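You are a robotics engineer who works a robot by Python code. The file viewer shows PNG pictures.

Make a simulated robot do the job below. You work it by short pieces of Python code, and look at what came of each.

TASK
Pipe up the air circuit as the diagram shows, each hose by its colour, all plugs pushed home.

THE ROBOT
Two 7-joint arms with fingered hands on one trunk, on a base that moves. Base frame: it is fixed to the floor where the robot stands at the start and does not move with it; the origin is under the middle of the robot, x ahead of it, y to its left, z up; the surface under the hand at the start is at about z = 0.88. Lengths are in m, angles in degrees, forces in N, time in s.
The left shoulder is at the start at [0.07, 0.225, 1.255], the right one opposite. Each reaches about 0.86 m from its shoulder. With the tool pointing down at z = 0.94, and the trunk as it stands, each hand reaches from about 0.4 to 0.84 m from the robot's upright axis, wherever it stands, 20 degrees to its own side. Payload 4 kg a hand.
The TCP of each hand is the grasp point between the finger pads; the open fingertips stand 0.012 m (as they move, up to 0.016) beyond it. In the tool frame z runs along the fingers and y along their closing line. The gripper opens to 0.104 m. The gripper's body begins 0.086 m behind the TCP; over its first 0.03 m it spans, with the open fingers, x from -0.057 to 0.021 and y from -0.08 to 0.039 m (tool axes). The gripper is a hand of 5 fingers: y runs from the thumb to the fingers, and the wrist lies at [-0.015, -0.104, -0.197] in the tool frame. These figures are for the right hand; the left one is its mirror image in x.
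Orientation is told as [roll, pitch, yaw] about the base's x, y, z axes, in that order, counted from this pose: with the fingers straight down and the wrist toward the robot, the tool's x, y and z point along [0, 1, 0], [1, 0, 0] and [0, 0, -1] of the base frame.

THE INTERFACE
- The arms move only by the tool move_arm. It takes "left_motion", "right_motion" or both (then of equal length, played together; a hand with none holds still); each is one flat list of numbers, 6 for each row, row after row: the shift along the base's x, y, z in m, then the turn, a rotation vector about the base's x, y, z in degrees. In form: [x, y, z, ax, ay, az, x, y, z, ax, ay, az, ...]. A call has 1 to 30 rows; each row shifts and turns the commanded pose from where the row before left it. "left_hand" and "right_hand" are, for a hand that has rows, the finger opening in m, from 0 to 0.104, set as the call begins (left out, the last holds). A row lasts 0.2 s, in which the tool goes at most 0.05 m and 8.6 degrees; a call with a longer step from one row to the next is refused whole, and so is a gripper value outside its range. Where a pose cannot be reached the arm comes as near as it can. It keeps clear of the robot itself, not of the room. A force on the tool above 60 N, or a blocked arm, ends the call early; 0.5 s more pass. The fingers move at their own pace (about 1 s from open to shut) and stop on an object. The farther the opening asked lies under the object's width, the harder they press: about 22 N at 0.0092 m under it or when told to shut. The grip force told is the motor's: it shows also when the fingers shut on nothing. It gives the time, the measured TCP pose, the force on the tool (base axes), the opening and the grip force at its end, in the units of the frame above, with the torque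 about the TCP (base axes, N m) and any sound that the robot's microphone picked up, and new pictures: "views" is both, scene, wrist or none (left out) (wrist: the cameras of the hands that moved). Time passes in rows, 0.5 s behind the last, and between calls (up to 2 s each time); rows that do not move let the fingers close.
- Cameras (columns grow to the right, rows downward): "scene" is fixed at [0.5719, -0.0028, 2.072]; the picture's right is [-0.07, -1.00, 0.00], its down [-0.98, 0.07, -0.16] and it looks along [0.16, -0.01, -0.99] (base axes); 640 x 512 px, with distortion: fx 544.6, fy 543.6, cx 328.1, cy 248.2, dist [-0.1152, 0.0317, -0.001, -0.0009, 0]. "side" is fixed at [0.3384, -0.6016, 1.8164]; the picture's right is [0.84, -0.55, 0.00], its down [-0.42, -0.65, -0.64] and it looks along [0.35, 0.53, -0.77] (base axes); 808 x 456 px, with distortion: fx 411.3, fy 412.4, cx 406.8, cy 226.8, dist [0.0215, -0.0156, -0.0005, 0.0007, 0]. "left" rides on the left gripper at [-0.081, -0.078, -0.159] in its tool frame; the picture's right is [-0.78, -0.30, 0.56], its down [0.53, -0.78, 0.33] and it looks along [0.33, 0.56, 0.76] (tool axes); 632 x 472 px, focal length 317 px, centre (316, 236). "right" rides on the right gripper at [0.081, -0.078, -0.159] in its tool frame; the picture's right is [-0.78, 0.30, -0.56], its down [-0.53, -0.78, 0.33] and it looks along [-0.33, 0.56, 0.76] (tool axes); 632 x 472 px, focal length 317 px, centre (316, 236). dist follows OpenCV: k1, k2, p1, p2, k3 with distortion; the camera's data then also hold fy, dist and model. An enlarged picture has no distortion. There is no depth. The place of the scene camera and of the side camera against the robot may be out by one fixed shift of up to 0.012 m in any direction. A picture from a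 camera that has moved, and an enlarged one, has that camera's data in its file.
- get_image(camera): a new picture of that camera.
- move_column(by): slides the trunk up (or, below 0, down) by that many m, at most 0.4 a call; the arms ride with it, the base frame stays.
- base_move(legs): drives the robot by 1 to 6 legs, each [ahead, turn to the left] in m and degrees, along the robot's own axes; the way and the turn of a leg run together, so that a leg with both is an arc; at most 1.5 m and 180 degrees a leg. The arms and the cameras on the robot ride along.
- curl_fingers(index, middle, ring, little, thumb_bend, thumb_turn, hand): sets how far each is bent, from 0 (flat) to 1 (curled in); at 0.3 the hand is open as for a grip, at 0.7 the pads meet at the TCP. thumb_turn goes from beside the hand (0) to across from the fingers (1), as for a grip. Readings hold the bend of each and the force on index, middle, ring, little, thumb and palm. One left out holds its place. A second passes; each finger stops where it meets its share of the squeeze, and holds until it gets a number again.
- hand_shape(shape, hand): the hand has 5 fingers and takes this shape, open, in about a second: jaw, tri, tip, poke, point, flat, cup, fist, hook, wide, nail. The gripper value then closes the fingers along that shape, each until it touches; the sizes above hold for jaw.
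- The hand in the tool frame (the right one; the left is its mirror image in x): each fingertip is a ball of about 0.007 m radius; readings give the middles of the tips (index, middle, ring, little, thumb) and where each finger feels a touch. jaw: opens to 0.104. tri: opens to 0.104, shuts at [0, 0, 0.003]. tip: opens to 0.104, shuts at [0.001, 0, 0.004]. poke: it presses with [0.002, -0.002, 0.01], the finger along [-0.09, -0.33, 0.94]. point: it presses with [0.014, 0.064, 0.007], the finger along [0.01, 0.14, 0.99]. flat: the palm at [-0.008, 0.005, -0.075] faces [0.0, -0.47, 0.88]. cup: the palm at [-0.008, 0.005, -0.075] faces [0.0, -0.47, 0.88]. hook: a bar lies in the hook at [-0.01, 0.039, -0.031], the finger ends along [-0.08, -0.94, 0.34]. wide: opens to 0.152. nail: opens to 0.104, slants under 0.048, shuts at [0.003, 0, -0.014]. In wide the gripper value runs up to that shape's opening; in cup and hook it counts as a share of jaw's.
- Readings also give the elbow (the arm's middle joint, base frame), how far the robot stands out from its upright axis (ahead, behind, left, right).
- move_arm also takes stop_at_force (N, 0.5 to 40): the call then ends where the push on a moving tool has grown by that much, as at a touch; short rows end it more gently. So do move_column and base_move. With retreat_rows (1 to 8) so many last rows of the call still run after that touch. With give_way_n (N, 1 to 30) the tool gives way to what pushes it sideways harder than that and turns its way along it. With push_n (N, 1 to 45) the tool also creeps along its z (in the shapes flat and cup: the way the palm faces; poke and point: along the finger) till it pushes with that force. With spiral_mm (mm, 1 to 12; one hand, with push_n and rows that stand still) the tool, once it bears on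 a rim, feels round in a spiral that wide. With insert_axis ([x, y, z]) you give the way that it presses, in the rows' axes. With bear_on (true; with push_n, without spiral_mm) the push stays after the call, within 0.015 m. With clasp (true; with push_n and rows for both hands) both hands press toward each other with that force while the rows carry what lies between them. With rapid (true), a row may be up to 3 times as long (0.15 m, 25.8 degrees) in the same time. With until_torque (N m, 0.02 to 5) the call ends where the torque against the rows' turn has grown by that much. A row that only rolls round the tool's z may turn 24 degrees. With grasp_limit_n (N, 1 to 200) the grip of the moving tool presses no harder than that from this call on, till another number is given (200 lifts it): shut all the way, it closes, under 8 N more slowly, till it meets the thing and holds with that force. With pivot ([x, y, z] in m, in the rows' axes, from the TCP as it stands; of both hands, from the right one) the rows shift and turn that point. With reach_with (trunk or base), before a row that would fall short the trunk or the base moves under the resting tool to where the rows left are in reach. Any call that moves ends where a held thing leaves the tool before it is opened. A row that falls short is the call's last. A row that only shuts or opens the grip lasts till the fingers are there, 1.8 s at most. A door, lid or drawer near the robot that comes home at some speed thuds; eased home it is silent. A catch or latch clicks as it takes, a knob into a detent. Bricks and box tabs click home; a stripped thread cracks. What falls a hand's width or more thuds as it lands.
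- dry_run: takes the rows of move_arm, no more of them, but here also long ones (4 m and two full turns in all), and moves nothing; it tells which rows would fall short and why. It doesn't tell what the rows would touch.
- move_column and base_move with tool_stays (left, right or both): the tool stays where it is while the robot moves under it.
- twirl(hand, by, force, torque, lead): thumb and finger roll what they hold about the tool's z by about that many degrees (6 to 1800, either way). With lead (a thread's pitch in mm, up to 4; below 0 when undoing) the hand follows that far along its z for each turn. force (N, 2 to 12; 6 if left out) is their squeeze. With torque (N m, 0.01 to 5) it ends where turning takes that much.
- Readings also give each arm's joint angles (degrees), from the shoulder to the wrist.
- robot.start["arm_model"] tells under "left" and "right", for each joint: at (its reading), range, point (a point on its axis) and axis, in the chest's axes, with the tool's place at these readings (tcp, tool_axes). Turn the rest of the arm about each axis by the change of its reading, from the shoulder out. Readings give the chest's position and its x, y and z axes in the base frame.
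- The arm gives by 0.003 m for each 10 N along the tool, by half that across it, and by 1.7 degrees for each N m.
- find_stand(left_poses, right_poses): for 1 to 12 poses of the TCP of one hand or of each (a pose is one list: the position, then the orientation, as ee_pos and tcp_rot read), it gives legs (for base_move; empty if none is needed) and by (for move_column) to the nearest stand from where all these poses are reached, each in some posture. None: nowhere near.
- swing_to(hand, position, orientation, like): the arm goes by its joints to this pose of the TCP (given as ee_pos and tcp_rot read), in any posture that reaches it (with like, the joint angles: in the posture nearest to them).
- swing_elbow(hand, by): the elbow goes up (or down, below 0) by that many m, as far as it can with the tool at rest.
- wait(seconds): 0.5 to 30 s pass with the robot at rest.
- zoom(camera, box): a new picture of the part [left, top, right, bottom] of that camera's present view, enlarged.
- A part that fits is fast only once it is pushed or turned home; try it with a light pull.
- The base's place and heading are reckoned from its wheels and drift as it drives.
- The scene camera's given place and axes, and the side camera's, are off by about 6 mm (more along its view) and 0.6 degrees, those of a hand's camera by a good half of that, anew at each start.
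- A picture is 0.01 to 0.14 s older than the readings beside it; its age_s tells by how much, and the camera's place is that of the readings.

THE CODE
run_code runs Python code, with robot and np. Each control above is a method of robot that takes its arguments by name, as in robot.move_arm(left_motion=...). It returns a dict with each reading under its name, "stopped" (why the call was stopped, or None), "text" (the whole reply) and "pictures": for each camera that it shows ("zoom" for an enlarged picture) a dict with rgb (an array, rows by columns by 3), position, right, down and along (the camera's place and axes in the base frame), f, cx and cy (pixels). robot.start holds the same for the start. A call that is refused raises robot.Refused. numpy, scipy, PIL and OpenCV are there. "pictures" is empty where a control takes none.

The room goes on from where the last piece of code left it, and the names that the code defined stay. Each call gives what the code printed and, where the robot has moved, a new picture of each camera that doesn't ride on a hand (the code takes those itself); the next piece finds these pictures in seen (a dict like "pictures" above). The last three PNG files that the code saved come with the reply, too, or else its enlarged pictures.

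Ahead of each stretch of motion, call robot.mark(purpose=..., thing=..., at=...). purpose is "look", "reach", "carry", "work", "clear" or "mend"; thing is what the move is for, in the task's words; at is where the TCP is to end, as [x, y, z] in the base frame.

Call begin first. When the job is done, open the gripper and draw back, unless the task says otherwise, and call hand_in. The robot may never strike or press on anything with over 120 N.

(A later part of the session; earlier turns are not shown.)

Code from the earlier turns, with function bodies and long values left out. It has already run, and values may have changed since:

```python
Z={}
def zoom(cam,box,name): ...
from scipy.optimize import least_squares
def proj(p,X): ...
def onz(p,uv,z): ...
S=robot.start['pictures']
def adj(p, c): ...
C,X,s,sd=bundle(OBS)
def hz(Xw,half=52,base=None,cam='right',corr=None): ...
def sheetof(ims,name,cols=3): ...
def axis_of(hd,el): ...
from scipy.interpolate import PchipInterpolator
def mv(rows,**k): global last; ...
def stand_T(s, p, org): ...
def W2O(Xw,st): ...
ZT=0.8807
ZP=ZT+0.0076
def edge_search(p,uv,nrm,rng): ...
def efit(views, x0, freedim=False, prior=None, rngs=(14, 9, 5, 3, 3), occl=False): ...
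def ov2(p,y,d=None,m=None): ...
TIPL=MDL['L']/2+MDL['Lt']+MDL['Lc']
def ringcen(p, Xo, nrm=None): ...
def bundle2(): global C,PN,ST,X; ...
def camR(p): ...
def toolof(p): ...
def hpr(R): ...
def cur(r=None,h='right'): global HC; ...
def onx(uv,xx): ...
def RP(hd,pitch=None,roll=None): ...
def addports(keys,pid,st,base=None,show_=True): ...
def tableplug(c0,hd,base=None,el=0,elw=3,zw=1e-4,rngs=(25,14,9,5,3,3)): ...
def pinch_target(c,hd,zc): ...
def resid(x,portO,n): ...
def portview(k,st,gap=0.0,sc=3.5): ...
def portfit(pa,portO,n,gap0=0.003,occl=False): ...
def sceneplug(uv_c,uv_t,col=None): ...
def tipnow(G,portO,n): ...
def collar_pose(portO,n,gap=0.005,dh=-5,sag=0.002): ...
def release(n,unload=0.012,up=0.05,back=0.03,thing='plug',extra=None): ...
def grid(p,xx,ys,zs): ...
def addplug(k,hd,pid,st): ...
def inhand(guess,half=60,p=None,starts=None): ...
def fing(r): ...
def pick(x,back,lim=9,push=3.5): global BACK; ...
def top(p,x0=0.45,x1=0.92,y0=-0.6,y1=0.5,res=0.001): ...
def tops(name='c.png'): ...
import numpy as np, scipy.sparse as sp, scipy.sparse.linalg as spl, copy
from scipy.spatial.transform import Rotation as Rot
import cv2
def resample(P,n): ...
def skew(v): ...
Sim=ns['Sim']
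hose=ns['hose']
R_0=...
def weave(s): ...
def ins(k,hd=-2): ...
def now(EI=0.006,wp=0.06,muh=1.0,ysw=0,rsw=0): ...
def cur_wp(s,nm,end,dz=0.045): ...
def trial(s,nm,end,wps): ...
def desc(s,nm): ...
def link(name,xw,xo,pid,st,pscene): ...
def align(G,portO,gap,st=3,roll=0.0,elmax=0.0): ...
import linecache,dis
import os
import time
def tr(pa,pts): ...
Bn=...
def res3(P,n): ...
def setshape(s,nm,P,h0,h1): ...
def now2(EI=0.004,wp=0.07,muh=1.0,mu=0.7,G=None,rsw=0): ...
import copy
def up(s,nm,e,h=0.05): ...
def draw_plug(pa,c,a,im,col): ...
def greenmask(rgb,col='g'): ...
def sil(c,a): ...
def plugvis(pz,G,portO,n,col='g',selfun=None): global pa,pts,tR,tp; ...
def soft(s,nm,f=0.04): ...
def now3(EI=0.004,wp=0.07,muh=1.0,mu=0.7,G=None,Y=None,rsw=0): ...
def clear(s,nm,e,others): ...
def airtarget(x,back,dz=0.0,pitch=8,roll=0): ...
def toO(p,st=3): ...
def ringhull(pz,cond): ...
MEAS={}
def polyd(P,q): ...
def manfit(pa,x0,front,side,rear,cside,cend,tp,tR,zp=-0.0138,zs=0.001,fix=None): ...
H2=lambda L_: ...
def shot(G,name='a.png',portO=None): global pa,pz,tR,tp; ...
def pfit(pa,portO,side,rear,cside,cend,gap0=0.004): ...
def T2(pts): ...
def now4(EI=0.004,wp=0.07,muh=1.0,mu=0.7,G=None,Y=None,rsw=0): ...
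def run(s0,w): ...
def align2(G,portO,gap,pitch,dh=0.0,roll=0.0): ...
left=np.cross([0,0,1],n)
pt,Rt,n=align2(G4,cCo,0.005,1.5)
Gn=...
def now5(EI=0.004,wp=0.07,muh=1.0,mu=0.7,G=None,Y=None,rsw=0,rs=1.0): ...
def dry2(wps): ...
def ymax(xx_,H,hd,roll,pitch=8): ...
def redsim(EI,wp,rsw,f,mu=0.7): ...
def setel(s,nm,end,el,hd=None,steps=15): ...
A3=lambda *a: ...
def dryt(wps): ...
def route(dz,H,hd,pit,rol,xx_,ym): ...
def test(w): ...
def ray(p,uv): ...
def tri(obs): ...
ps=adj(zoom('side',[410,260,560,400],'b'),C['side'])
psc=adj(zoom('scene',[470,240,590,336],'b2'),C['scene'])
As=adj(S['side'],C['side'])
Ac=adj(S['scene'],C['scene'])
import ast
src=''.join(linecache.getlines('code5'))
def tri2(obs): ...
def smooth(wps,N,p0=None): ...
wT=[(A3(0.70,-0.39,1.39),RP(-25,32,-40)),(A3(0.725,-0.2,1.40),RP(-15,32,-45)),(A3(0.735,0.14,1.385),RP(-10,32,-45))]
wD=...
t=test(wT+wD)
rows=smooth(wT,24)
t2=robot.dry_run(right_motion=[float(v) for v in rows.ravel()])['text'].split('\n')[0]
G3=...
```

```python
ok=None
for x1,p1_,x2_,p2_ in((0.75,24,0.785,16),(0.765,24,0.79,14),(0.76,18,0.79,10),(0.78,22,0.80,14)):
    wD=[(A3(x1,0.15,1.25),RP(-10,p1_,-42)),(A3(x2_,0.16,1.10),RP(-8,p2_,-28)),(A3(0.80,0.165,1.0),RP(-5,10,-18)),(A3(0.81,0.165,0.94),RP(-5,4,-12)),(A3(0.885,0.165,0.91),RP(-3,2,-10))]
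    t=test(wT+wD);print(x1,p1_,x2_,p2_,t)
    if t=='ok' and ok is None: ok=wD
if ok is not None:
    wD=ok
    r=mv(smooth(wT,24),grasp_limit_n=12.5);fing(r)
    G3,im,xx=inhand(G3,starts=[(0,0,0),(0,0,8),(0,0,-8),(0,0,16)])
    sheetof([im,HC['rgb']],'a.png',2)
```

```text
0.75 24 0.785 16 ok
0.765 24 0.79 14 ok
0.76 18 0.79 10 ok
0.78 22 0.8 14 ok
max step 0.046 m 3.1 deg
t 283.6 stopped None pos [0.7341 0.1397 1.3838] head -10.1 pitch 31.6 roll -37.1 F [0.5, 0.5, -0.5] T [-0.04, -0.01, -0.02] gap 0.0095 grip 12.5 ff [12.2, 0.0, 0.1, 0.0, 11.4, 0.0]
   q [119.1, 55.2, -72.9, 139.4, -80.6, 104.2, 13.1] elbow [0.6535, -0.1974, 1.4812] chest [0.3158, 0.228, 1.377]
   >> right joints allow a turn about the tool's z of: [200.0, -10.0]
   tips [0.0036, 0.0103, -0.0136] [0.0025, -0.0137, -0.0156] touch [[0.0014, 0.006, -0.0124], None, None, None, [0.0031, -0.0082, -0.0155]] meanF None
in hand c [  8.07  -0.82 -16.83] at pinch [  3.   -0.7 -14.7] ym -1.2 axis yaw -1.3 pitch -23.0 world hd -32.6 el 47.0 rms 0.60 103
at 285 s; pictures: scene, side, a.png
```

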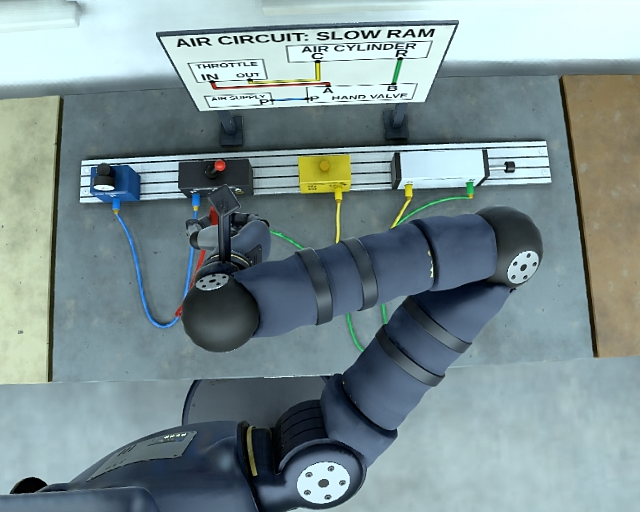

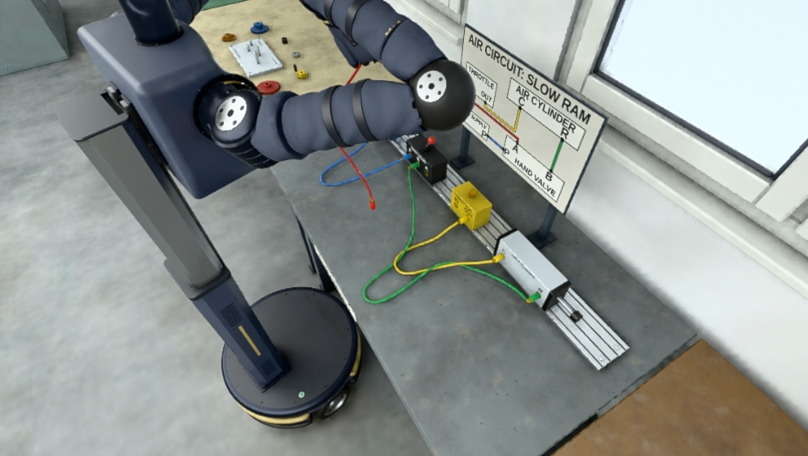

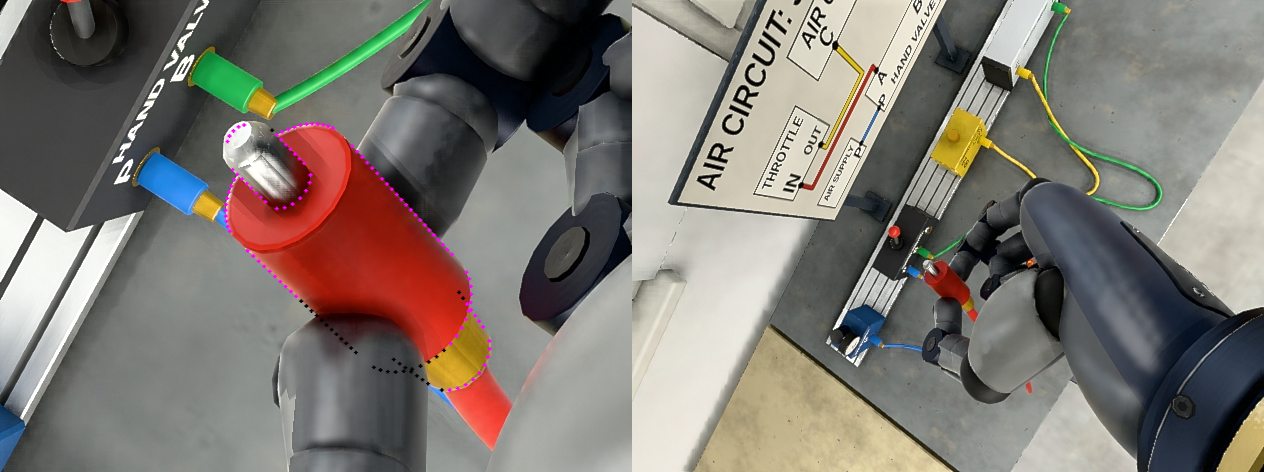

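```python
ps=adj(robot.get_image(camera='side')['pictures']['side'],C['side'])
print(tri([(ps,(373,205)),(adj(HC,C['right']),(398,264))]))
r=mv(smooth([(A3(0.742,0.15,1.30),RP(-10,27,-43)),(A3(0.755,0.155,1.22),RP(-10,23,-38)),(A3(0.785,0.16,1.10),RP(-8,18,-27))],14));fing(r)
G3,im,xx=inhand(G3,starts=[(0,0,0),(0,0,8),(0,0,-8),(0,0,16)])
sheetof([im,HC['rgb']],'a.png',2);p=zoom('side',[290,120,470,260],'b')
```

```text
(array([0.6851, 0.1261, 0.9336]), [0.1, 0.1])
max step 0.038 m 3.2 deg
t 291.0 stopped None pos [0.7857 0.1596 1.1   ] head -7.6 pitch 18.3 roll -25.5 F [-0.1, 0.4, -0.5] T [0.0, -0.01, 0.03] gap 0.0094 grip 13.3 ff [12.4, 0.0, 0.1, 0.0, 11.8, 0.0]
   q [85.8, 42.2, -101.6, 126.8, -116.1, 95.0, 17.0] elbow [0.7214, -0.1317, 1.3639] chest [0.3171, 0.228, 1.3852]
   >> right joints allow a turn about the tool's z of: [190.0, -60.0]
   tips [0.0039, 0.0106, -0.0137] [0.002, -0.0134, -0.0147] touch [[0.0017, 0.0063, -0.0131], None, None, None, [0.003, -0.008, -0.015]] meanF None
in hand c [  7.66  -0.6  -16.6 ] at pinch [  3.   -0.5 -14.5] ym -0.9 axis yaw -1.8 pitch -24.7 world hd -20.1 el 40.7 rms 0.62 102
at 292 s; pictures: scene, side, a.png, b.png
```

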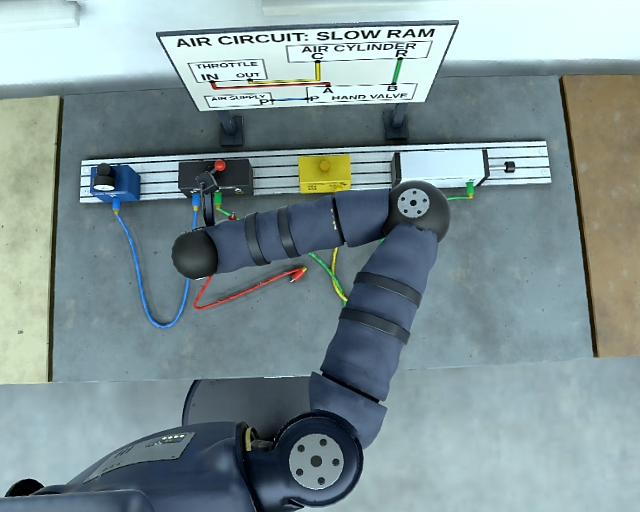

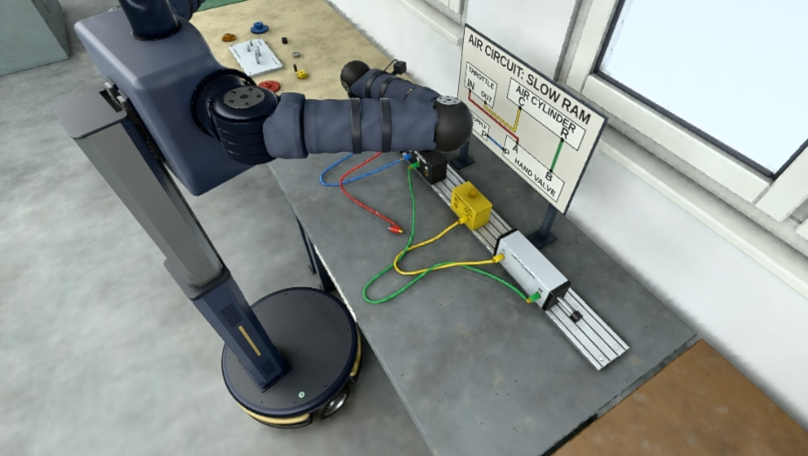

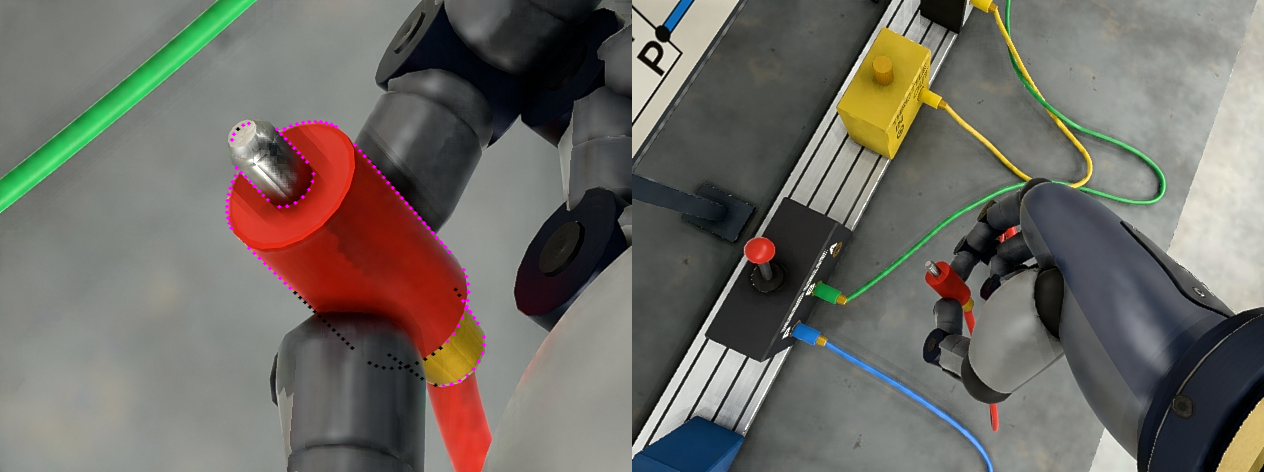

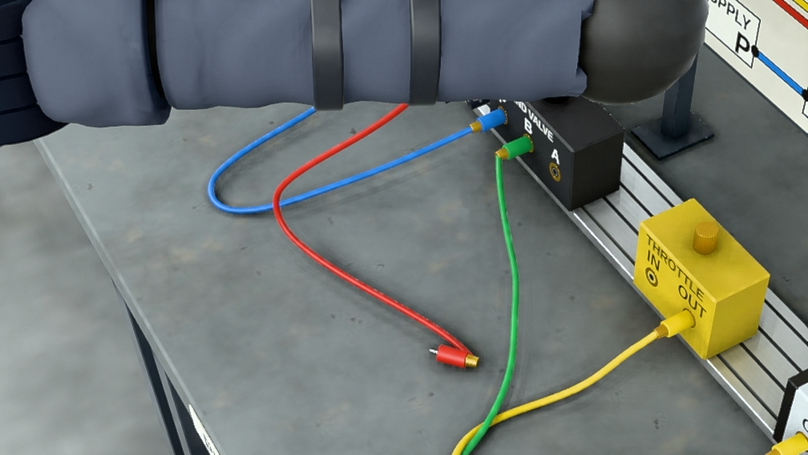

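```python
pS=adj(zoom('scene',[175,215,335,343],'b'),C['scene']);pD=adj(zoom('side',[315,140,445,245],'b2'),C['side']);os.remove('b2.png');os.remove('b.png')
sheetof([pS['rgb'],pD['rgb']],'a.png',2)
```

```text
at 292 s; pictures: a.png
```

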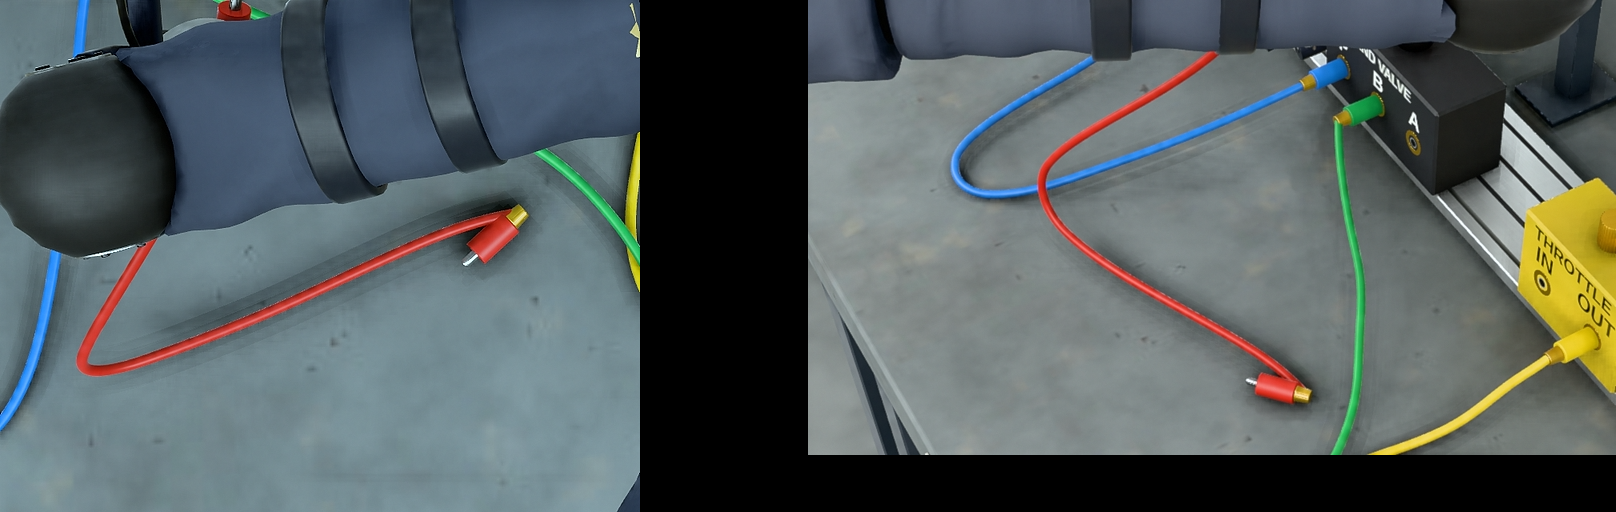

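```python
wL=[(A3(0.785,0.175,1.0),RP(-12,24,-18)),(A3(0.79,0.175,0.905),RP(-12,28,-10))]
wN=[(A3(0.83,0.168,0.94),RP(-6,12,-10)),(A3(0.865,0.165,0.915),RP(-3,5,-10)),(A3(0.885,0.165,0.91),RP(-3,5,-10))]
t=test(wL+wN);print(t)
if t=='ok':
    r=mv(np.vstack([smooth(wL,11),np.zeros((2,6))]),grasp_limit_n=5);fing(r)
    G3,im,xx=inhand(G3,starts=[(0,0,0),(0,0,-8),(0,0,-16),(0,0,-24),(0,0,-32),(0,0,8)])
    sheetof([im,HC['rgb']],'a.png',2);p=zoom('side',[290,120,470,260],'b')
```

```text
ok
max step 0.033 m 3.8 deg
t 295.1 stopped None pos [0.7913 0.174  0.9059] head -12.5 pitch 28.1 roll -9.4 F [-0.9, -0.1, -0.1] T [0.0, 0.05, 0.01] gap 0.0099 grip 5.2 ff [5.2, 0.1, 0.0, 0.1, 5.3, 0.0]
   q [65.0, 17.5, -115.2, 93.4, -132.0, 97.3, 31.9] elbow [0.7246, -0.0035, 1.2443] chest [0.3169, 0.2281, 1.3853]
   >> right joints allow a turn about the tool's z of: [230.0, -70.0]
   tips [0.0035, 0.0105, -0.0141] [0.0022, -0.0144, -0.0153] touch [[0.0023, 0.0063, -0.0138], None, None, None, [0.0033, -0.0092, -0.0146]] meanF [0.14, 0.29, -0.17]
in hand c [  7.92  -0.93 -15.72] at pinch [  3.   -0.9 -14.2] ym -1.4 axis yaw -0.7 pitch -17.1 world hd -15.7 el 44.8 rms 0.54 101
at 295 s; pictures: scene, side, a.png, b.png
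```

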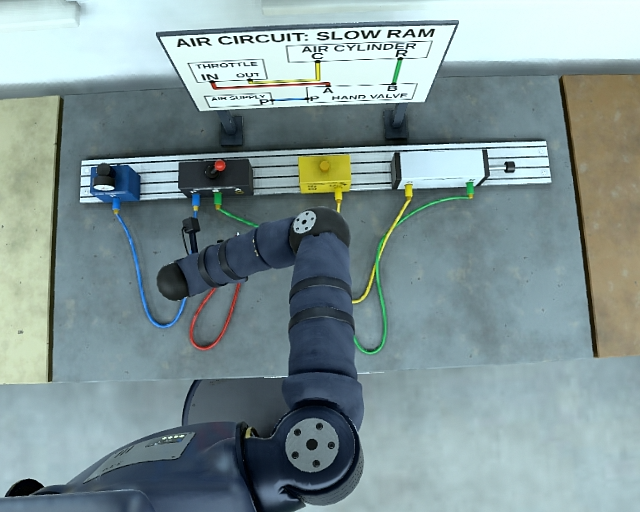

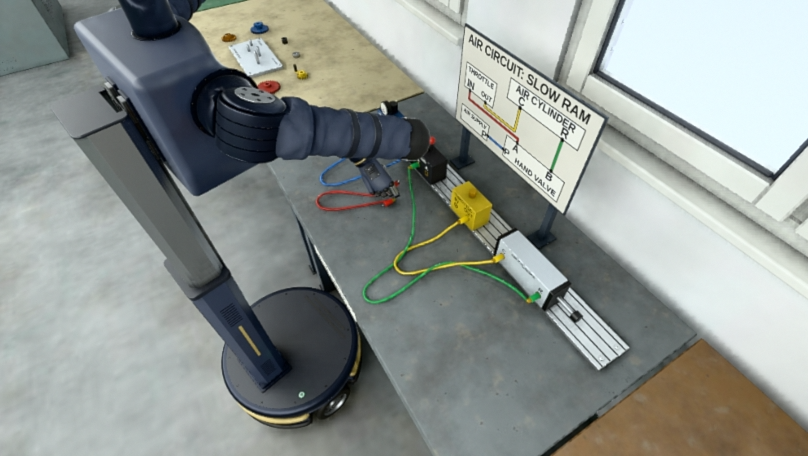

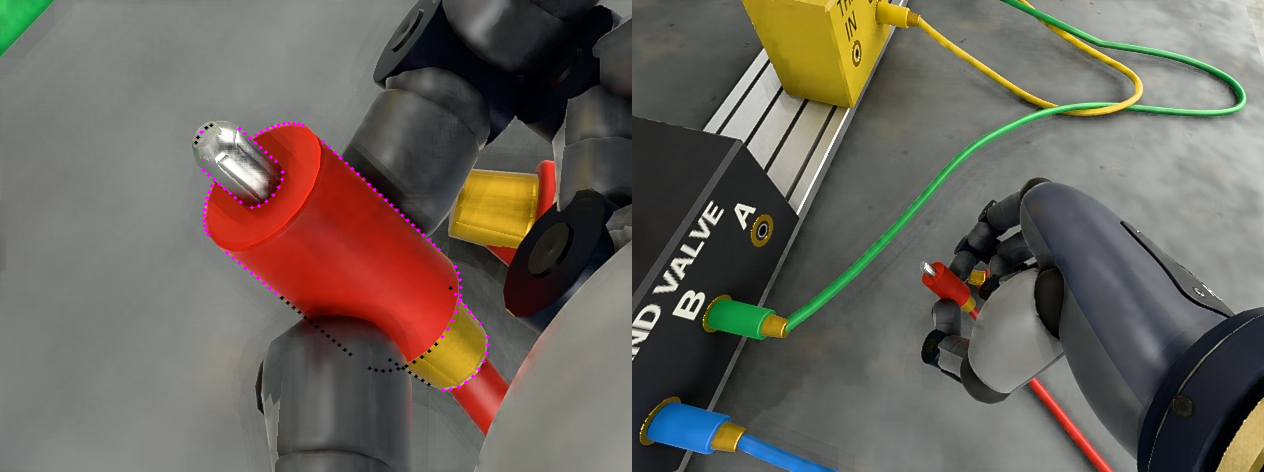

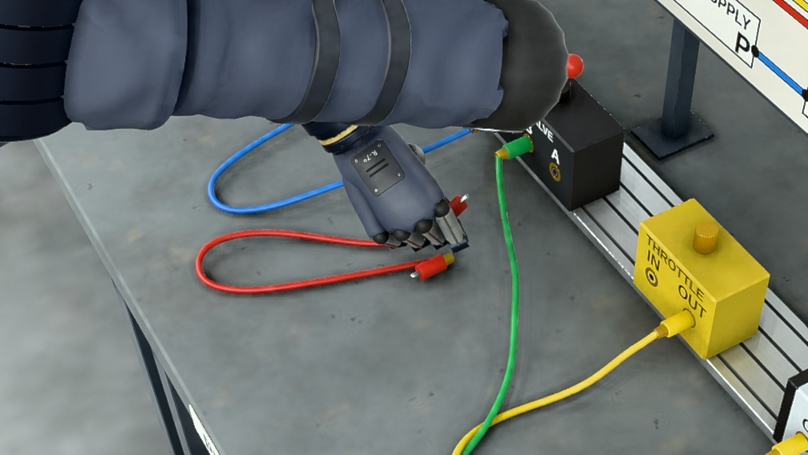

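```python
from scipy.spatial.transform import Slerp
OFF=W2O(A3(0.75,0.1,0.9),3)-A3(0.75,0.1,0.9)+[0,0,ZT]
def plugframe(tcp,hd,pit,rol,ph,cx=0.008):
    Rh=RP(hd,pit,rol);Ri=Rot.from_euler('y',-ph,degrees=True).as_matrix()
    c=np.array(tcp)+Rh@(np.array([0.003,-0.001,-0.0142])+Ri[:,0]*(cx-0.003-0.005))-OFF
    return c,Rh@Ri@np.diag([1,-1,-1.])@np.diag([-1,-1,1.])
def move3(s,nm,frames,log=None,ds=0.003):
    k=s.plugseg(nm,0)
    if k not in s.hold: s.grab(nm,0)
    for c1,R1 in frames:
        c0,R0=s.hold[k];rv=Rot.from_matrix(R1@R0.T).as_rotvec();N=int(max(np.linalg.norm(c1-c0)/ds,np.degrees(np.linalg.norm(rv))/1.0))+1
        for i in range(1,N+1):
            s.hold[k]=[c0+(c1-c0)*i/N,Rot.from_rotvec(rv*i/N).as_matrix()@R0]
            for rep in range(4):
                if s.step(visc=0.05)<0.003: break
        for i in range(120):
            if s.step(visc=0.05)<1.5e-4 and i>5: break
        if log is not None: log.append(s.x[s.nid[nm]].copy())
REP=[((0.733,-0.45,0.917),-28,8.5,0,6),((0.70,-0.43,1.04),-28,8,-12,0),((0.689,-0.425,1.22),-28,30,-35,-10),((0.6896,-0.4266,1.34),-28,30,-35,-17),((0.70,-0.39,1.39),-25,32,-40,-19),((0.725,-0.2,1.40),-15,32,-45,-21),((0.734,0.14,1.384),-10,32,-45,-23),((0.742,0.15,1.30),-10,27,-43,-24),((0.755,0.155,1.22),-10,23,-38,-24),((0.786,0.16,1.10),-8,18,-27,-24.7),((0.785,0.175,1.0),-12,24,-18,-24),((0.791,0.174,0.906),-12,28,-10,-17)]
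print('obs10 pivot',onz(pS,(523,210),ZP),'apex',tri([(pS,(83,362)),(pD,(234,180))]))
pB=adj(Z['b'],C['side']);print('obs12 pivot',onz(pB,(453,256),ZP),'nose',onz(pB,(412,275),ZP),'apex',onz(pB,(199,262),ZT+0.0033))
print('obs2 r2',onz(As,(527,421),ZP))
def replay(EI,f,mu,wp,w=0.3):
    s=Sim({'r':(hose(R_0,26),1)},EI=EI,wp=wp,mu=mu,w=w);soft(s,'r',f);s.settle();log=[]
    move3(s,'r',[plugframe(*q) for q in REP],log);return s,log
t0=time.time();REPL={}
for EI,f,mu in((0.0025,1,0.5),(0.0025,0.15,0.5),(0.004,1,0.5),(0.0015,1,0.5),(0.0025,1,0.25),(0.004,0.15,0.25)):
    s,log=replay(EI,f,mu,0.07);REPL[EI,f,mu]=(s,log);r3=lambda v:np.round(v,3)
    print(EI,f,mu,'2:',r3(log[1][-1,:2]),'4:',r3(log[3][-2]),r3(log[3][14]),'10:',r3(log[9][-2,:2]),r3(log[9][14]),'12:',r3(log[11][-2,:2]),r3(log[11][-1,:2]),r3(log[11][14,:2]),round(time.time()-t0))
```

```text
obs10 pivot [0.7228 0.028  0.8883] apex (array([0.6533, 0.2641, 0.9315]), [0.8, 0.8])
obs12 pivot [0.7729 0.1486 0.8883] nose [0.7282 0.1489 0.8883] apex [0.5705 0.2767 0.884 ]
obs2 r2 [ 0.6682 -0.5389  0.8883]
0.0025 1 0.5 2: [ 0.72  -0.502] 4: [ 0.654 -0.471  0.128] [ 0.571 -0.294  0.277] 10: [0.766 0.071] [0.622 0.259 0.056] 12: [0.757 0.126] [0.741 0.093] [0.566 0.266] 8
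0.0025 0.15 0.5 2: [ 0.726 -0.507] 4: [ 0.666 -0.491  0.115] [ 0.603 -0.3    0.258] 10: [0.775 0.06 ] [0.658 0.27  0.036] 12: [0.748 0.129] [0.752 0.093] [0.581 0.297] 16
0.004 1 0.5 2: [ 0.698 -0.489] 4: [ 0.67  -0.488  0.2  ] [ 0.553 -0.295  0.291] 10: [0.787 0.081] [0.611 0.242 0.059] 12: [0.766 0.132] [0.762 0.096] [0.559 0.245] 26
0.0015 1 0.5 2: [ 0.72  -0.503] 4: [ 0.642 -0.453  0.064] [ 0.598 -0.304  0.256] 10: [0.751 0.062] [0.646 0.276 0.048] 12: [0.749 0.123] [0.73  0.092] [0.579 0.289] 33
0.0025 1 0.25 2: [ 0.714 -0.499] 4: [ 0.654 -0.471  0.128] [ 0.571 -0.294  0.277] 10: [0.779 0.066] [0.625 0.249 0.048] 12: [0.76  0.123] [0.751 0.088] [0.554 0.238] 42
0.004 0.15 0.25 2: [ 0.722 -0.504] 4: [ 0.679 -0.504  0.193] [ 0.578 -0.296  0.274] 10: [0.8   0.066] [0.639 0.246 0.037] 12: [0.757 0.126] [0.772 0.093] [0.554 0.245] 54
at 295 s; pictures: none, as the robot has not moved
```

```python
def fold(s,nm,hd):
    ids=s.nid[nm];k=s.sid[nm][-1];s.x[ids[-1]]=s.x[ids[-2]]+s.l[k]*axis_of(hd,0);s.x[ids[-1],2]=s.x[ids[-2],2];s.R[k]=Rot.from_euler('z',hd,degrees=True).as_matrix()
BASE=[]
for EI,mu in((0.0012,0.6),(0.0017,0.5),(0.001,0.9)):
    s,log=replay(EI,1,mu,0.07);print(EI,mu,'4:',r3(log[3][-2]),r3(log[3][14]),'10:',r3(log[9][-2,:2]),r3(log[9][14]),'12:',r3(log[11][-2,:2]),r3(log[11][-1,:2]),r3(log[11][14,:2]))
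    ids=s.nid['r'];w_=np.clip((np.arange(len(ids))-14)/13,0,1)[:,None];s.x[ids]+=w_*np.append(A3(0.7729,0.1486)-s.x[ids[-2],:2],0);fold(s,'r',180);s.settle();BASE.append(s);print('  set',r3(s.x[-2]),r3(s.x[-1]))
Gd=np.vstack([Gn[:-1]+(Gn[1:]-Gn[:-1])*t for t in np.linspace(0,1,10)]);Bd=np.vstack([Bn[:-1]+(Bn[1:]-Bn[:-1])*t for t in np.linspace(0,1,10)])
def outcome(s):
    P=s.x[s.nid['r']];piv=P[-2];c=piv+(P[-1]-piv)*0.023/np.linalg.norm(P[-1]-piv);hd=np.degrees(np.arctan2(*(P[-1]-piv)[1::-1]));hs=np.degrees(np.arctan2(*(piv-P[-4])[1::-1]))
    kink=(hd-hs+180)%360-180;dg=np.linalg.norm(Gd[:,:2]-c[:2],axis=1).min();dr=np.linalg.norm(P[:12,:2]-c[:2],axis=1).min()
    return dict(c=c[:2].round(3),hd=round(hd),kink=round(kink),dg=round(dg*1000),dr=round(dr*1000),apex=P[14,:2].round(3))
FIN=[((0.862,0.165,0.945),-3,0,-10,-15),((0.866,0.165,0.908),-3,0,-10,-13),((0.880,0.165,0.911),-3,0,-10,-2)]
def tryw(s0,w,ds=0.005):
    s=copy.deepcopy(s0);move3(s,'r',[plugframe(*q) for q in list(w)+FIN],ds=ds);return s
t0=time.time()
for w in([],[((0.80,0.165,1.10),-8,15,-15,-20)],[((0.72,0.10,1.10),-20,15,-15,-20),((0.83,0.17,1.08),-8,10,-15,-20)],[((0.72,0.05,1.15),-20,15,-15,-20),((0.82,0.19,1.12),-30,10,-15,-20)],[((0.70,0.05,0.95),-30,10,-10,-17),((0.78,0.2,1.1),-30,10,-15,-20)]):
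    print([q[0] for q in w],outcome(tryw(BASE[0],w)),round(time.time()-t0))
```

```text
0.0012 0.6 4: [ 0.641 -0.447  0.044] [ 0.61  -0.311  0.248] 10: [0.737 0.069] [0.659 0.292 0.051] 12: [0.743 0.126] [0.718 0.1  ] [0.601 0.318]
  set [0.77  0.155 0.007] [0.735 0.148 0.007]
0.0017 0.5 4: [ 0.644 -0.457  0.078] [ 0.591 -0.3    0.261] 10: [0.756 0.065] [0.638 0.271 0.05 ] 12: [0.751 0.124] [0.734 0.093] [0.575 0.282]
  set [0.77  0.153 0.007] [0.734 0.148 0.007]
0.001 0.9 4: [ 0.67  -0.463  0.041] [ 0.615 -0.325  0.239] 10: [0.729 0.097] [0.665 0.316 0.069] 12: [0.736 0.127] [0.7   0.122] [0.645 0.35 ]
  set [0.773 0.149 0.007] [0.737 0.149 0.007]
[] {'c': array([0.777, 0.11 ]), 'hd': 127, 'kink': 169, 'dg': 31, 'dr': 74, 'apex': array([0.655, 0.276])} 1
[(0.8, 0.165, 1.1)] {'c': array([0.782, 0.112]), 'hd': 134, 'kink': 171, 'dg': 27, 'dr': 69, 'apex': array([0.651, 0.269])} 2
[(0.72, 0.1, 1.1), (0.83, 0.17, 1.08)] {'c': array([0.799, 0.12 ]), 'hd': 144, 'kink': 179, 'dg': 15, 'dr': 55, 'apex': array([0.654, 0.269])} 5
[(0.72, 0.05, 1.15), (0.82, 0.19, 1.12)] {'c': array([0.764, 0.128]), 'hd': 133, 'kink': -172, 'dg': 51, 'dr': 72, 'apex': array([0.692, 0.321])} 8
[(0.7, 0.05, 0.95), (0.78, 0.2, 1.1)] {'c': array([0.773, 0.122]), 'hd': 130, 'kink': 177, 'dg': 40, 'dr': 69, 'apex': array([0.673, 0.301])} 11
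at 295 s; pictures: none, as the robot has not moved
```

```python
rng=np.random.default_rng(1);SR=[]
def rndw():
    return [((rng.uniform(0.62,0.80),rng.uniform(-0.08,0.2),rng.choice([0.94,rng.uniform(0.95,1.3)])),rng.uniform(-50,15),15,rng.uniform(-35,-5),-20),
            ((rng.uniform(0.72,0.86),rng.uniform(0.08,0.26),rng.uniform(0.97,1.33)),rng.uniform(-45,15),12,rng.uniform(-35,-5),-20)]
def batch(T):
    t0=time.time()
    while time.time()-t0<T:
        w=rndw()
        try: SR.append((w,outcome(tryw(BASE[0],w,0.006))))
        except Exception as e: print(e)
def best(N=14):
    sc=lambda o:max(0,abs(o['kink'])-90)/20+max(0,45-o['dg'])/10+max(0,50-o['dr'])/10
    for w,o in sorted(SR,key=lambda t:sc(t[1]))[:N]: print([(np.round(q[0],2).tolist(),round(q[1]),round(q[3])) for q in w],o)
batch(220);print(len(SR));best()
```

```text
77
[([0.76, -0.06, 0.94], -1, -14), ([0.75, 0.23, 1.26], -25, -25)] {'c': array([0.732, 0.102]), 'hd': 8, 'kink': 89, 'dg': 66, 'dr': 113, 'apex': array([0.705, 0.333])}
[([0.73, -0.01, 1.24], -17, -12), ([0.74, 0.23, 1.22], 2, -29)] {'c': array([0.749, 0.068]), 'hd': -56, 'kink': 11, 'dg': 33, 'dr': 127, 'apex': array([0.683, 0.313])}
[([0.67, 0.06, 1.29], -3, -19), ([0.76, 0.11, 1.32], -14, -32)] {'c': array([0.708, 0.063]), 'hd': 162, 'kink': -133, 'dg': 63, 'dr': 149, 'apex': array([0.656, 0.28 ])}
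[([0.79, -0.03, 0.94], 0, -28), ([0.76, 0.25, 1.1], -28, -13)] {'c': array([0.761, 0.093]), 'hd': -170, 'kink': -119, 'dg': 37, 'dr': 99, 'apex': array([0.673, 0.299])}
[([0.76, 0.03, 1.25], -27, -29), ([0.85, 0.22, 1.14], -29, -6)] {'c': array([0.781, 0.117]), 'hd': 58, 'kink': 115, 'dg': 31, 'dr': 70, 'apex': array([0.681, 0.31 ])}
[([0.67, 0.13, 0.94], -36, -8), ([0.72, 0.13, 1.33], -29, -10)] {'c': array([0.665, 0.096]), 'hd': 128, 'kink': -146, 'dg': 117, 'dr': 161, 'apex': array([0.683, 0.315])}
[([0.77, -0.03, 1.27], 13, -14), ([0.84, 0.13, 1.21], 11, -34)] {'c': array([0.78 , 0.028]), 'hd': -132, 'kink': -92, 'dg': 17, 'dr': 143, 'apex': array([0.63 , 0.213])}
[([0.78, -0.04, 1.29], -33, -8), ([0.85, 0.08, 0.97], -25, -7)] {'c': array([0.767, 0.012]), 'hd': 1, 'kink': 60, 'dg': 15, 'dr': 162, 'apex': array([0.631, 0.222])}
[([0.8, -0.03, 1.16], -47, -32), ([0.75, 0.26, 1.23], 7, -34)] {'c': array([0.789, 0.085]), 'hd': -127, 'kink': -86, 'dg': 10, 'dr': 92, 'apex': array([0.662, 0.284])}
[([0.78, -0.0, 0.94], -18, -30), ([0.84, 0.14, 1.22], -32, -24)] {'c': array([0.805, 0.074]), 'hd': -117, 'kink': -84, 'dg': 10, 'dr': 95, 'apex': array([0.646, 0.252])}
[([0.77, -0.06, 0.94], -26, -25), ([0.82, 0.11, 1.11], -45, -27)] {'c': array([0.799, 0.068]), 'hd': -112, 'kink': -75, 'dg': 9, 'dr': 103, 'apex': array([0.647, 0.256])}
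[([0.72, 0.17, 1.21], -23, -20), ([0.79, 0.24, 1.02], -20, -19)] {'c': array([0.75, 0.11]), 'hd': 104, 'kink': 162, 'dg': 55, 'dr': 91, 'apex': array([0.674, 0.303])}
[([0.64, 0.04, 0.99], -9, -18), ([0.73, 0.19, 1.24], -36, -17)] {'c': array([0.726, 0.114]), 'hd': 91, 'kink': 162, 'dg': 78, 'dr': 107, 'apex': array([0.69 , 0.321])}
[([0.69, -0.02, 0.94], -3, -12), ([0.74, 0.25, 1.21], -41, -10)] {'c': array([0.702, 0.137]), 'hd': 75, 'kink': 162, 'dg': 111, 'dr': 116, 'apex': array([0.722, 0.346])}
at 295 s; pictures: none, as the robot has not moved
```

```python
t0=time.time()
for q in[((0.82,0.17,0.96),-8,10,-10,-17),((0.80,0.22,0.94),-30,10,-10,-17),((0.83,0.23,0.97),-30,10,-10,-17),((0.80,0.22,0.93),-55,10,-10,-17),((0.84,0.22,0.96),-55,10,-10,-17),((0.80,0.22,1.03),-40,10,-10,-17),((0.76,0.22,0.92),-40,10,-10,-17),((0.85,0.26,0.97),-20,10,-10,-17),((0.83,0.17,0.96),-50,10,10,-17),((0.83,0.17,0.96),-8,10,-35,-17)]:
    print(q[:4],test([(A3(*q[0]),RP(*q[1:4])),(A3(0.862,0.165,0.945),RP(-3,0,-10)),(A3(0.885,0.165,0.91),RP(-3,0,-10))]))
    for s0 in BASE[:2]:
        o=outcome(tryw(s0,[q]));print('    ',o)
```

```text
((0.82, 0.17, 0.96), -8, 10, -10) ok
     {'c': array([0.778, 0.109]), 'hd': 128, 'kink': 169, 'dg': 30, 'dr': 74, 'apex': array([0.654, 0.274])}
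     {'c': array([0.798, 0.102]), 'hd': 136, 'kink': 168, 'dg': 9, 'dr': 69, 'apex': array([0.639, 0.238])}
((0.8, 0.22, 0.94), -30, 10, -10) ok
     {'c': array([0.775, 0.113]), 'hd': 127, 'kink': 171, 'dg': 34, 'dr': 73, 'apex': array([0.66 , 0.283])}
     {'c': array([0.796, 0.107]), 'hd': 134, 'kink': 169, 'dg': 13, 'dr': 67, 'apex': array([0.645, 0.252])}
((0.83, 0.23, 0.97), -30, 10, -10) ok
     {'c': array([0.769, 0.117]), 'hd': 126, 'kink': 174, 'dg': 41, 'dr': 74, 'apex': array([0.67 , 0.297])}
     {'c': array([0.789, 0.107]), 'hd': 130, 'kink': 170, 'dg': 19, 'dr': 70, 'apex': array([0.65 , 0.264])}
((0.8, 0.22, 0.93), -55, 10, -10) ok
     {'c': array([0.77 , 0.115]), 'hd': 125, 'kink': 173, 'dg': 40, 'dr': 74, 'apex': array([0.667, 0.293])}
     {'c': array([0.784, 0.104]), 'hd': 128, 'kink': 171, 'dg': 23, 'dr': 76, 'apex': array([0.652, 0.267])}
((0.84, 0.22, 0.96), -55, 10, -10) ok
     {'c': array([0.76 , 0.122]), 'hd': 124, 'kink': 180, 'dg': 52, 'dr': 78, 'apex': array([0.685, 0.314])}
     {'c': array([0.783, 0.105]), 'hd': 127, 'kink': 170, 'dg': 24, 'dr': 76, 'apex': array([0.654, 0.271])}
((0.8, 0.22, 1.03), -40, 10, -10) ok
     {'c': array([0.761, 0.119]), 'hd': 123, 'kink': 176, 'dg': 49, 'dr': 78, 'apex': array([0.678, 0.307])}
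     {'c': array([0.781, 0.103]), 'hd': 127, 'kink': 171, 'dg': 25, 'dr': 78, 'apex': array([0.653, 0.27 ])}
((0.76, 0.22, 0.92), -40, 10, -10) ok
     {'c': array([0.777, 0.112]), 'hd': 128, 'kink': 170, 'dg': 32, 'dr': 72, 'apex': array([0.657, 0.279])}
     {'c': array([0.792, 0.103]), 'hd': 133, 'kink': 169, 'dg': 15, 'dr': 72, 'apex': array([0.645, 0.252])}
((0.85, 0.26, 0.97), -20, 10, -10) ok
     {'c': array([0.767, 0.119]), 'hd': 125, 'kink': 176, 'dg': 45, 'dr': 74, 'apex': array([0.675, 0.303])}
     {'c': array([0.79 , 0.108]), 'hd': 130, 'kink': 170, 'dg': 19, 'dr': 69, 'apex': array([0.651, 0.265])}
((0.83, 0.17, 0.96), -50, 10, 10) ok
     {'c': array([0.772, 0.118]), 'hd': 128, 'kink': 175, 'dg': 40, 'dr': 72, 'apex': array([0.669, 0.296])}
     {'c': array([0.791, 0.108]), 'hd': 132, 'kink': 171, 'dg': 19, 'dr': 68, 'apex': array([0.651, 0.264])}
((0.83, 0.17, 0.96), -8, 10, -35) ok
     {'c': array([0.774, 0.111]), 'hd': 126, 'kink': 170, 'dg': 34, 'dr': 75, 'apex': array([0.659, 0.281])}
     {'c': array([0.794, 0.102]), 'hd': 133, 'kink': 169, 'dg': 12, 'dr': 72, 'apex': array([0.642, 0.246])}
at 295 s; pictures: scene, side
```

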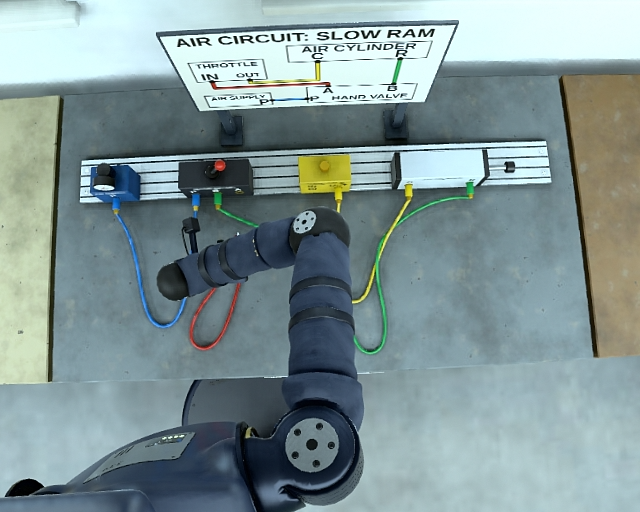

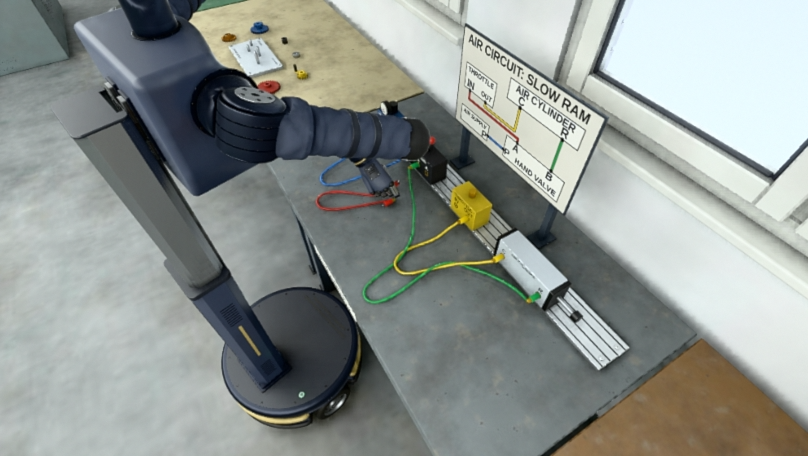

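```python
G3,im,xx=inhand(G3,starts=[(0,0,0),(0,0,-8),(0,0,-16),(0,0,8)])
vAo=W2O(X['vA'],3);pz=hz(vAo,base=HC);pa=adj(pz,C['right'])
uv,hull=ringhull(pz,lambda r,g,b:(r>b*2.0)&(r>60));i2=np.ascontiguousarray(pz['rgb'].astype(np.uint8)).copy();cv2.polylines(i2,[hull],True,(255,0,255),1)
def onplane(pa,uv,P0,nn):
    o,d_=ray(pa,uv);return o+d_*((P0-o)@nn)/(d_@nn)
print(uv,proj(pa,vAo),'on z',(onz(pa,uv,vAo[2])-vAo)*1000,'on face',(onplane(pa,uv,vAo,n)-vAo)*1000)
MEAS['vA']=onz(pa,uv,vAo[2])
vBo=W2O(X['vB'],3);pz=hz(vBo-n*0.015,base=HC);x,i3=portfit(adj(pz,C['right']),vBo,n,0.0)
sheetof([im,i2,i3],'a.png',3)
```

```text
in hand c [  7.92  -0.94 -15.72] at pinch [  3.   -0.9 -14.2] ym -1.4 axis yaw -0.7 pitch -17.1 world hd -15.7 el 44.9 rms 0.55 102
[321.6243 227.5549] [317.869  235.7401] on z [ 0.0268 -0.8711  0.    ] on face [-0.0299 -0.8396  0.089 ]
tip from port: along 11.8 left -0.8 up -0.1 | heading err 0.9 el 2.6
gap -3.1 mm rms 0.67 73
at 295 s; pictures: a.png
```

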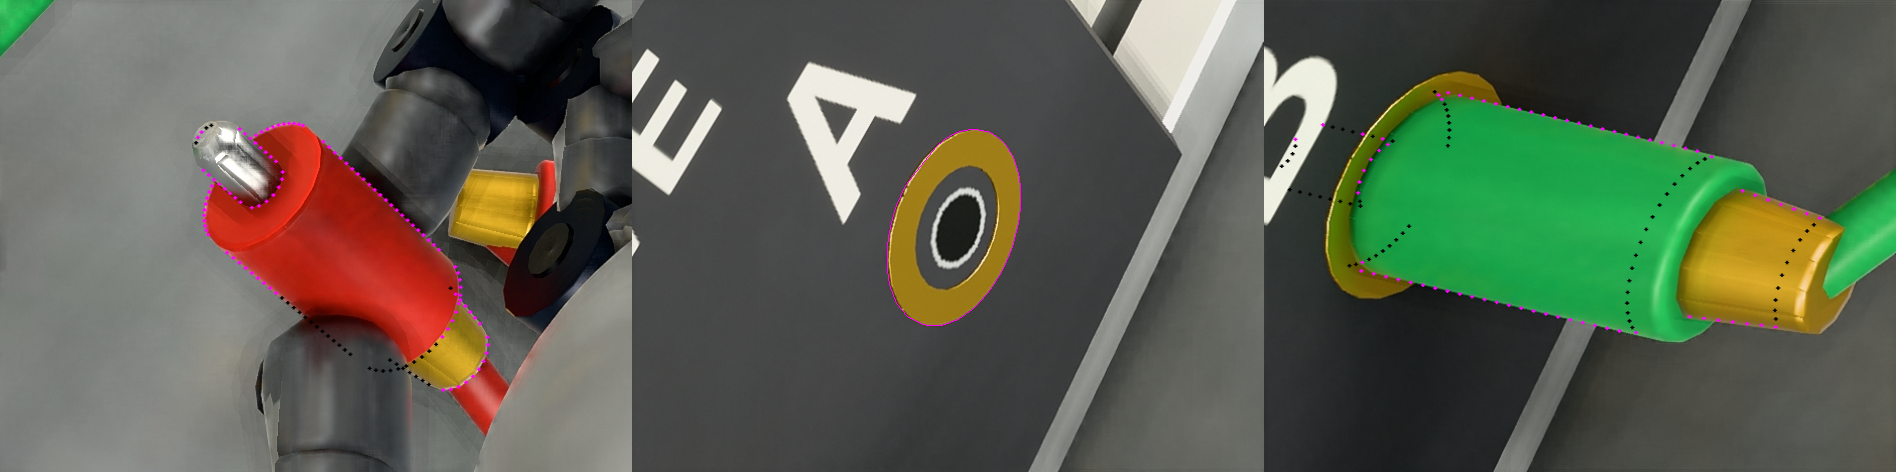

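```python
def align3(G,portO,gap,pitch,roll):
    f_=lambda y:np.degrees(np.arctan2(*(RP(y[0],pitch,roll)@G[1])[1::-1]))-np.degrees(np.arctan2(n[1],n[0]))
    h=least_squares(lambda y:[f_(y)],[0.0]).x[0];R=RP(h,pitch,roll);print('hand heading %.1f plug el %.1f'%(h,np.degrees(np.arcsin((R@G[1])[2]))))
    return portO-n*gap-R@(G[0]+G[1]*TIPL),R
vAo=W2O(X['vA'],3)-left*0.0008
pt,Rt=align3(G3,vAo,0.007,-1,-18)
w=[(A3(0.815,0.172,0.945),RP(-4,14,-14)),(pt+A3(-0.004,0,0.03),Rt),(pt,Rt)]
t=test(w+[(pt+n*0.02,Rt)]);print(t,pt)
if t=='ok':
    r=mv(smooth(w,12),grasp_limit_n=12,stop_at_force=6) if False else mv(smooth(w[:2],9),grasp_limit_n=12);fing(r)
    G4,im,xx=inhand(G3,starts=[(0,0,0),(0,0,-6),(0,0,6)]);resid(xx,vAo,n)
    sheetof([im,HC['rgb']],'a.png',2);p=zoom('side',[290,120,470,260],'b')
```

```text
hand heading 2.7 plug el 15.5
ok [0.8621 0.1677 0.9046]
max step 0.016 m 7.0 deg
t 297.4 stopped None pos [0.8588 0.1705 0.9346] head 2.8 pitch -0.9 roll -17.8 F [-0.3, 0.3, -0.3] T [-0.01, 0.02, -0.02] gap 0.0088 grip 12.2 ff [11.3, 0.1, 0.0, 0.1, 11.0, 0.1]
   q [73.2, 26.4, -106.5, 81.3, -108.7, 82.7, -19.8] elbow [0.7389, -0.0502, 1.2919] chest [0.317, 0.2283, 1.3853]
   >> right joints allow a turn about the tool's z of: [220.0, -200.0]
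   tips [0.0039, 0.011, -0.0133] [0.0022, -0.0144, -0.0153] touch [[0.0033, 0.0059, -0.0135], None, None, None, [0.0029, -0.0091, -0.015]] meanF None
in hand c [  7.87  -0.94 -16.1 ] at pinch [  3.   -0.9 -14.3] ym -1.2 axis yaw 0.2 pitch -20.4 world hd -3.9 el 18.5 rms 0.52 100
tip from port: along -11.4 left 1.7 up 32.2 | heading err -1.9 el 18.5
at 298 s; pictures: scene, side, a.png, b.png
```

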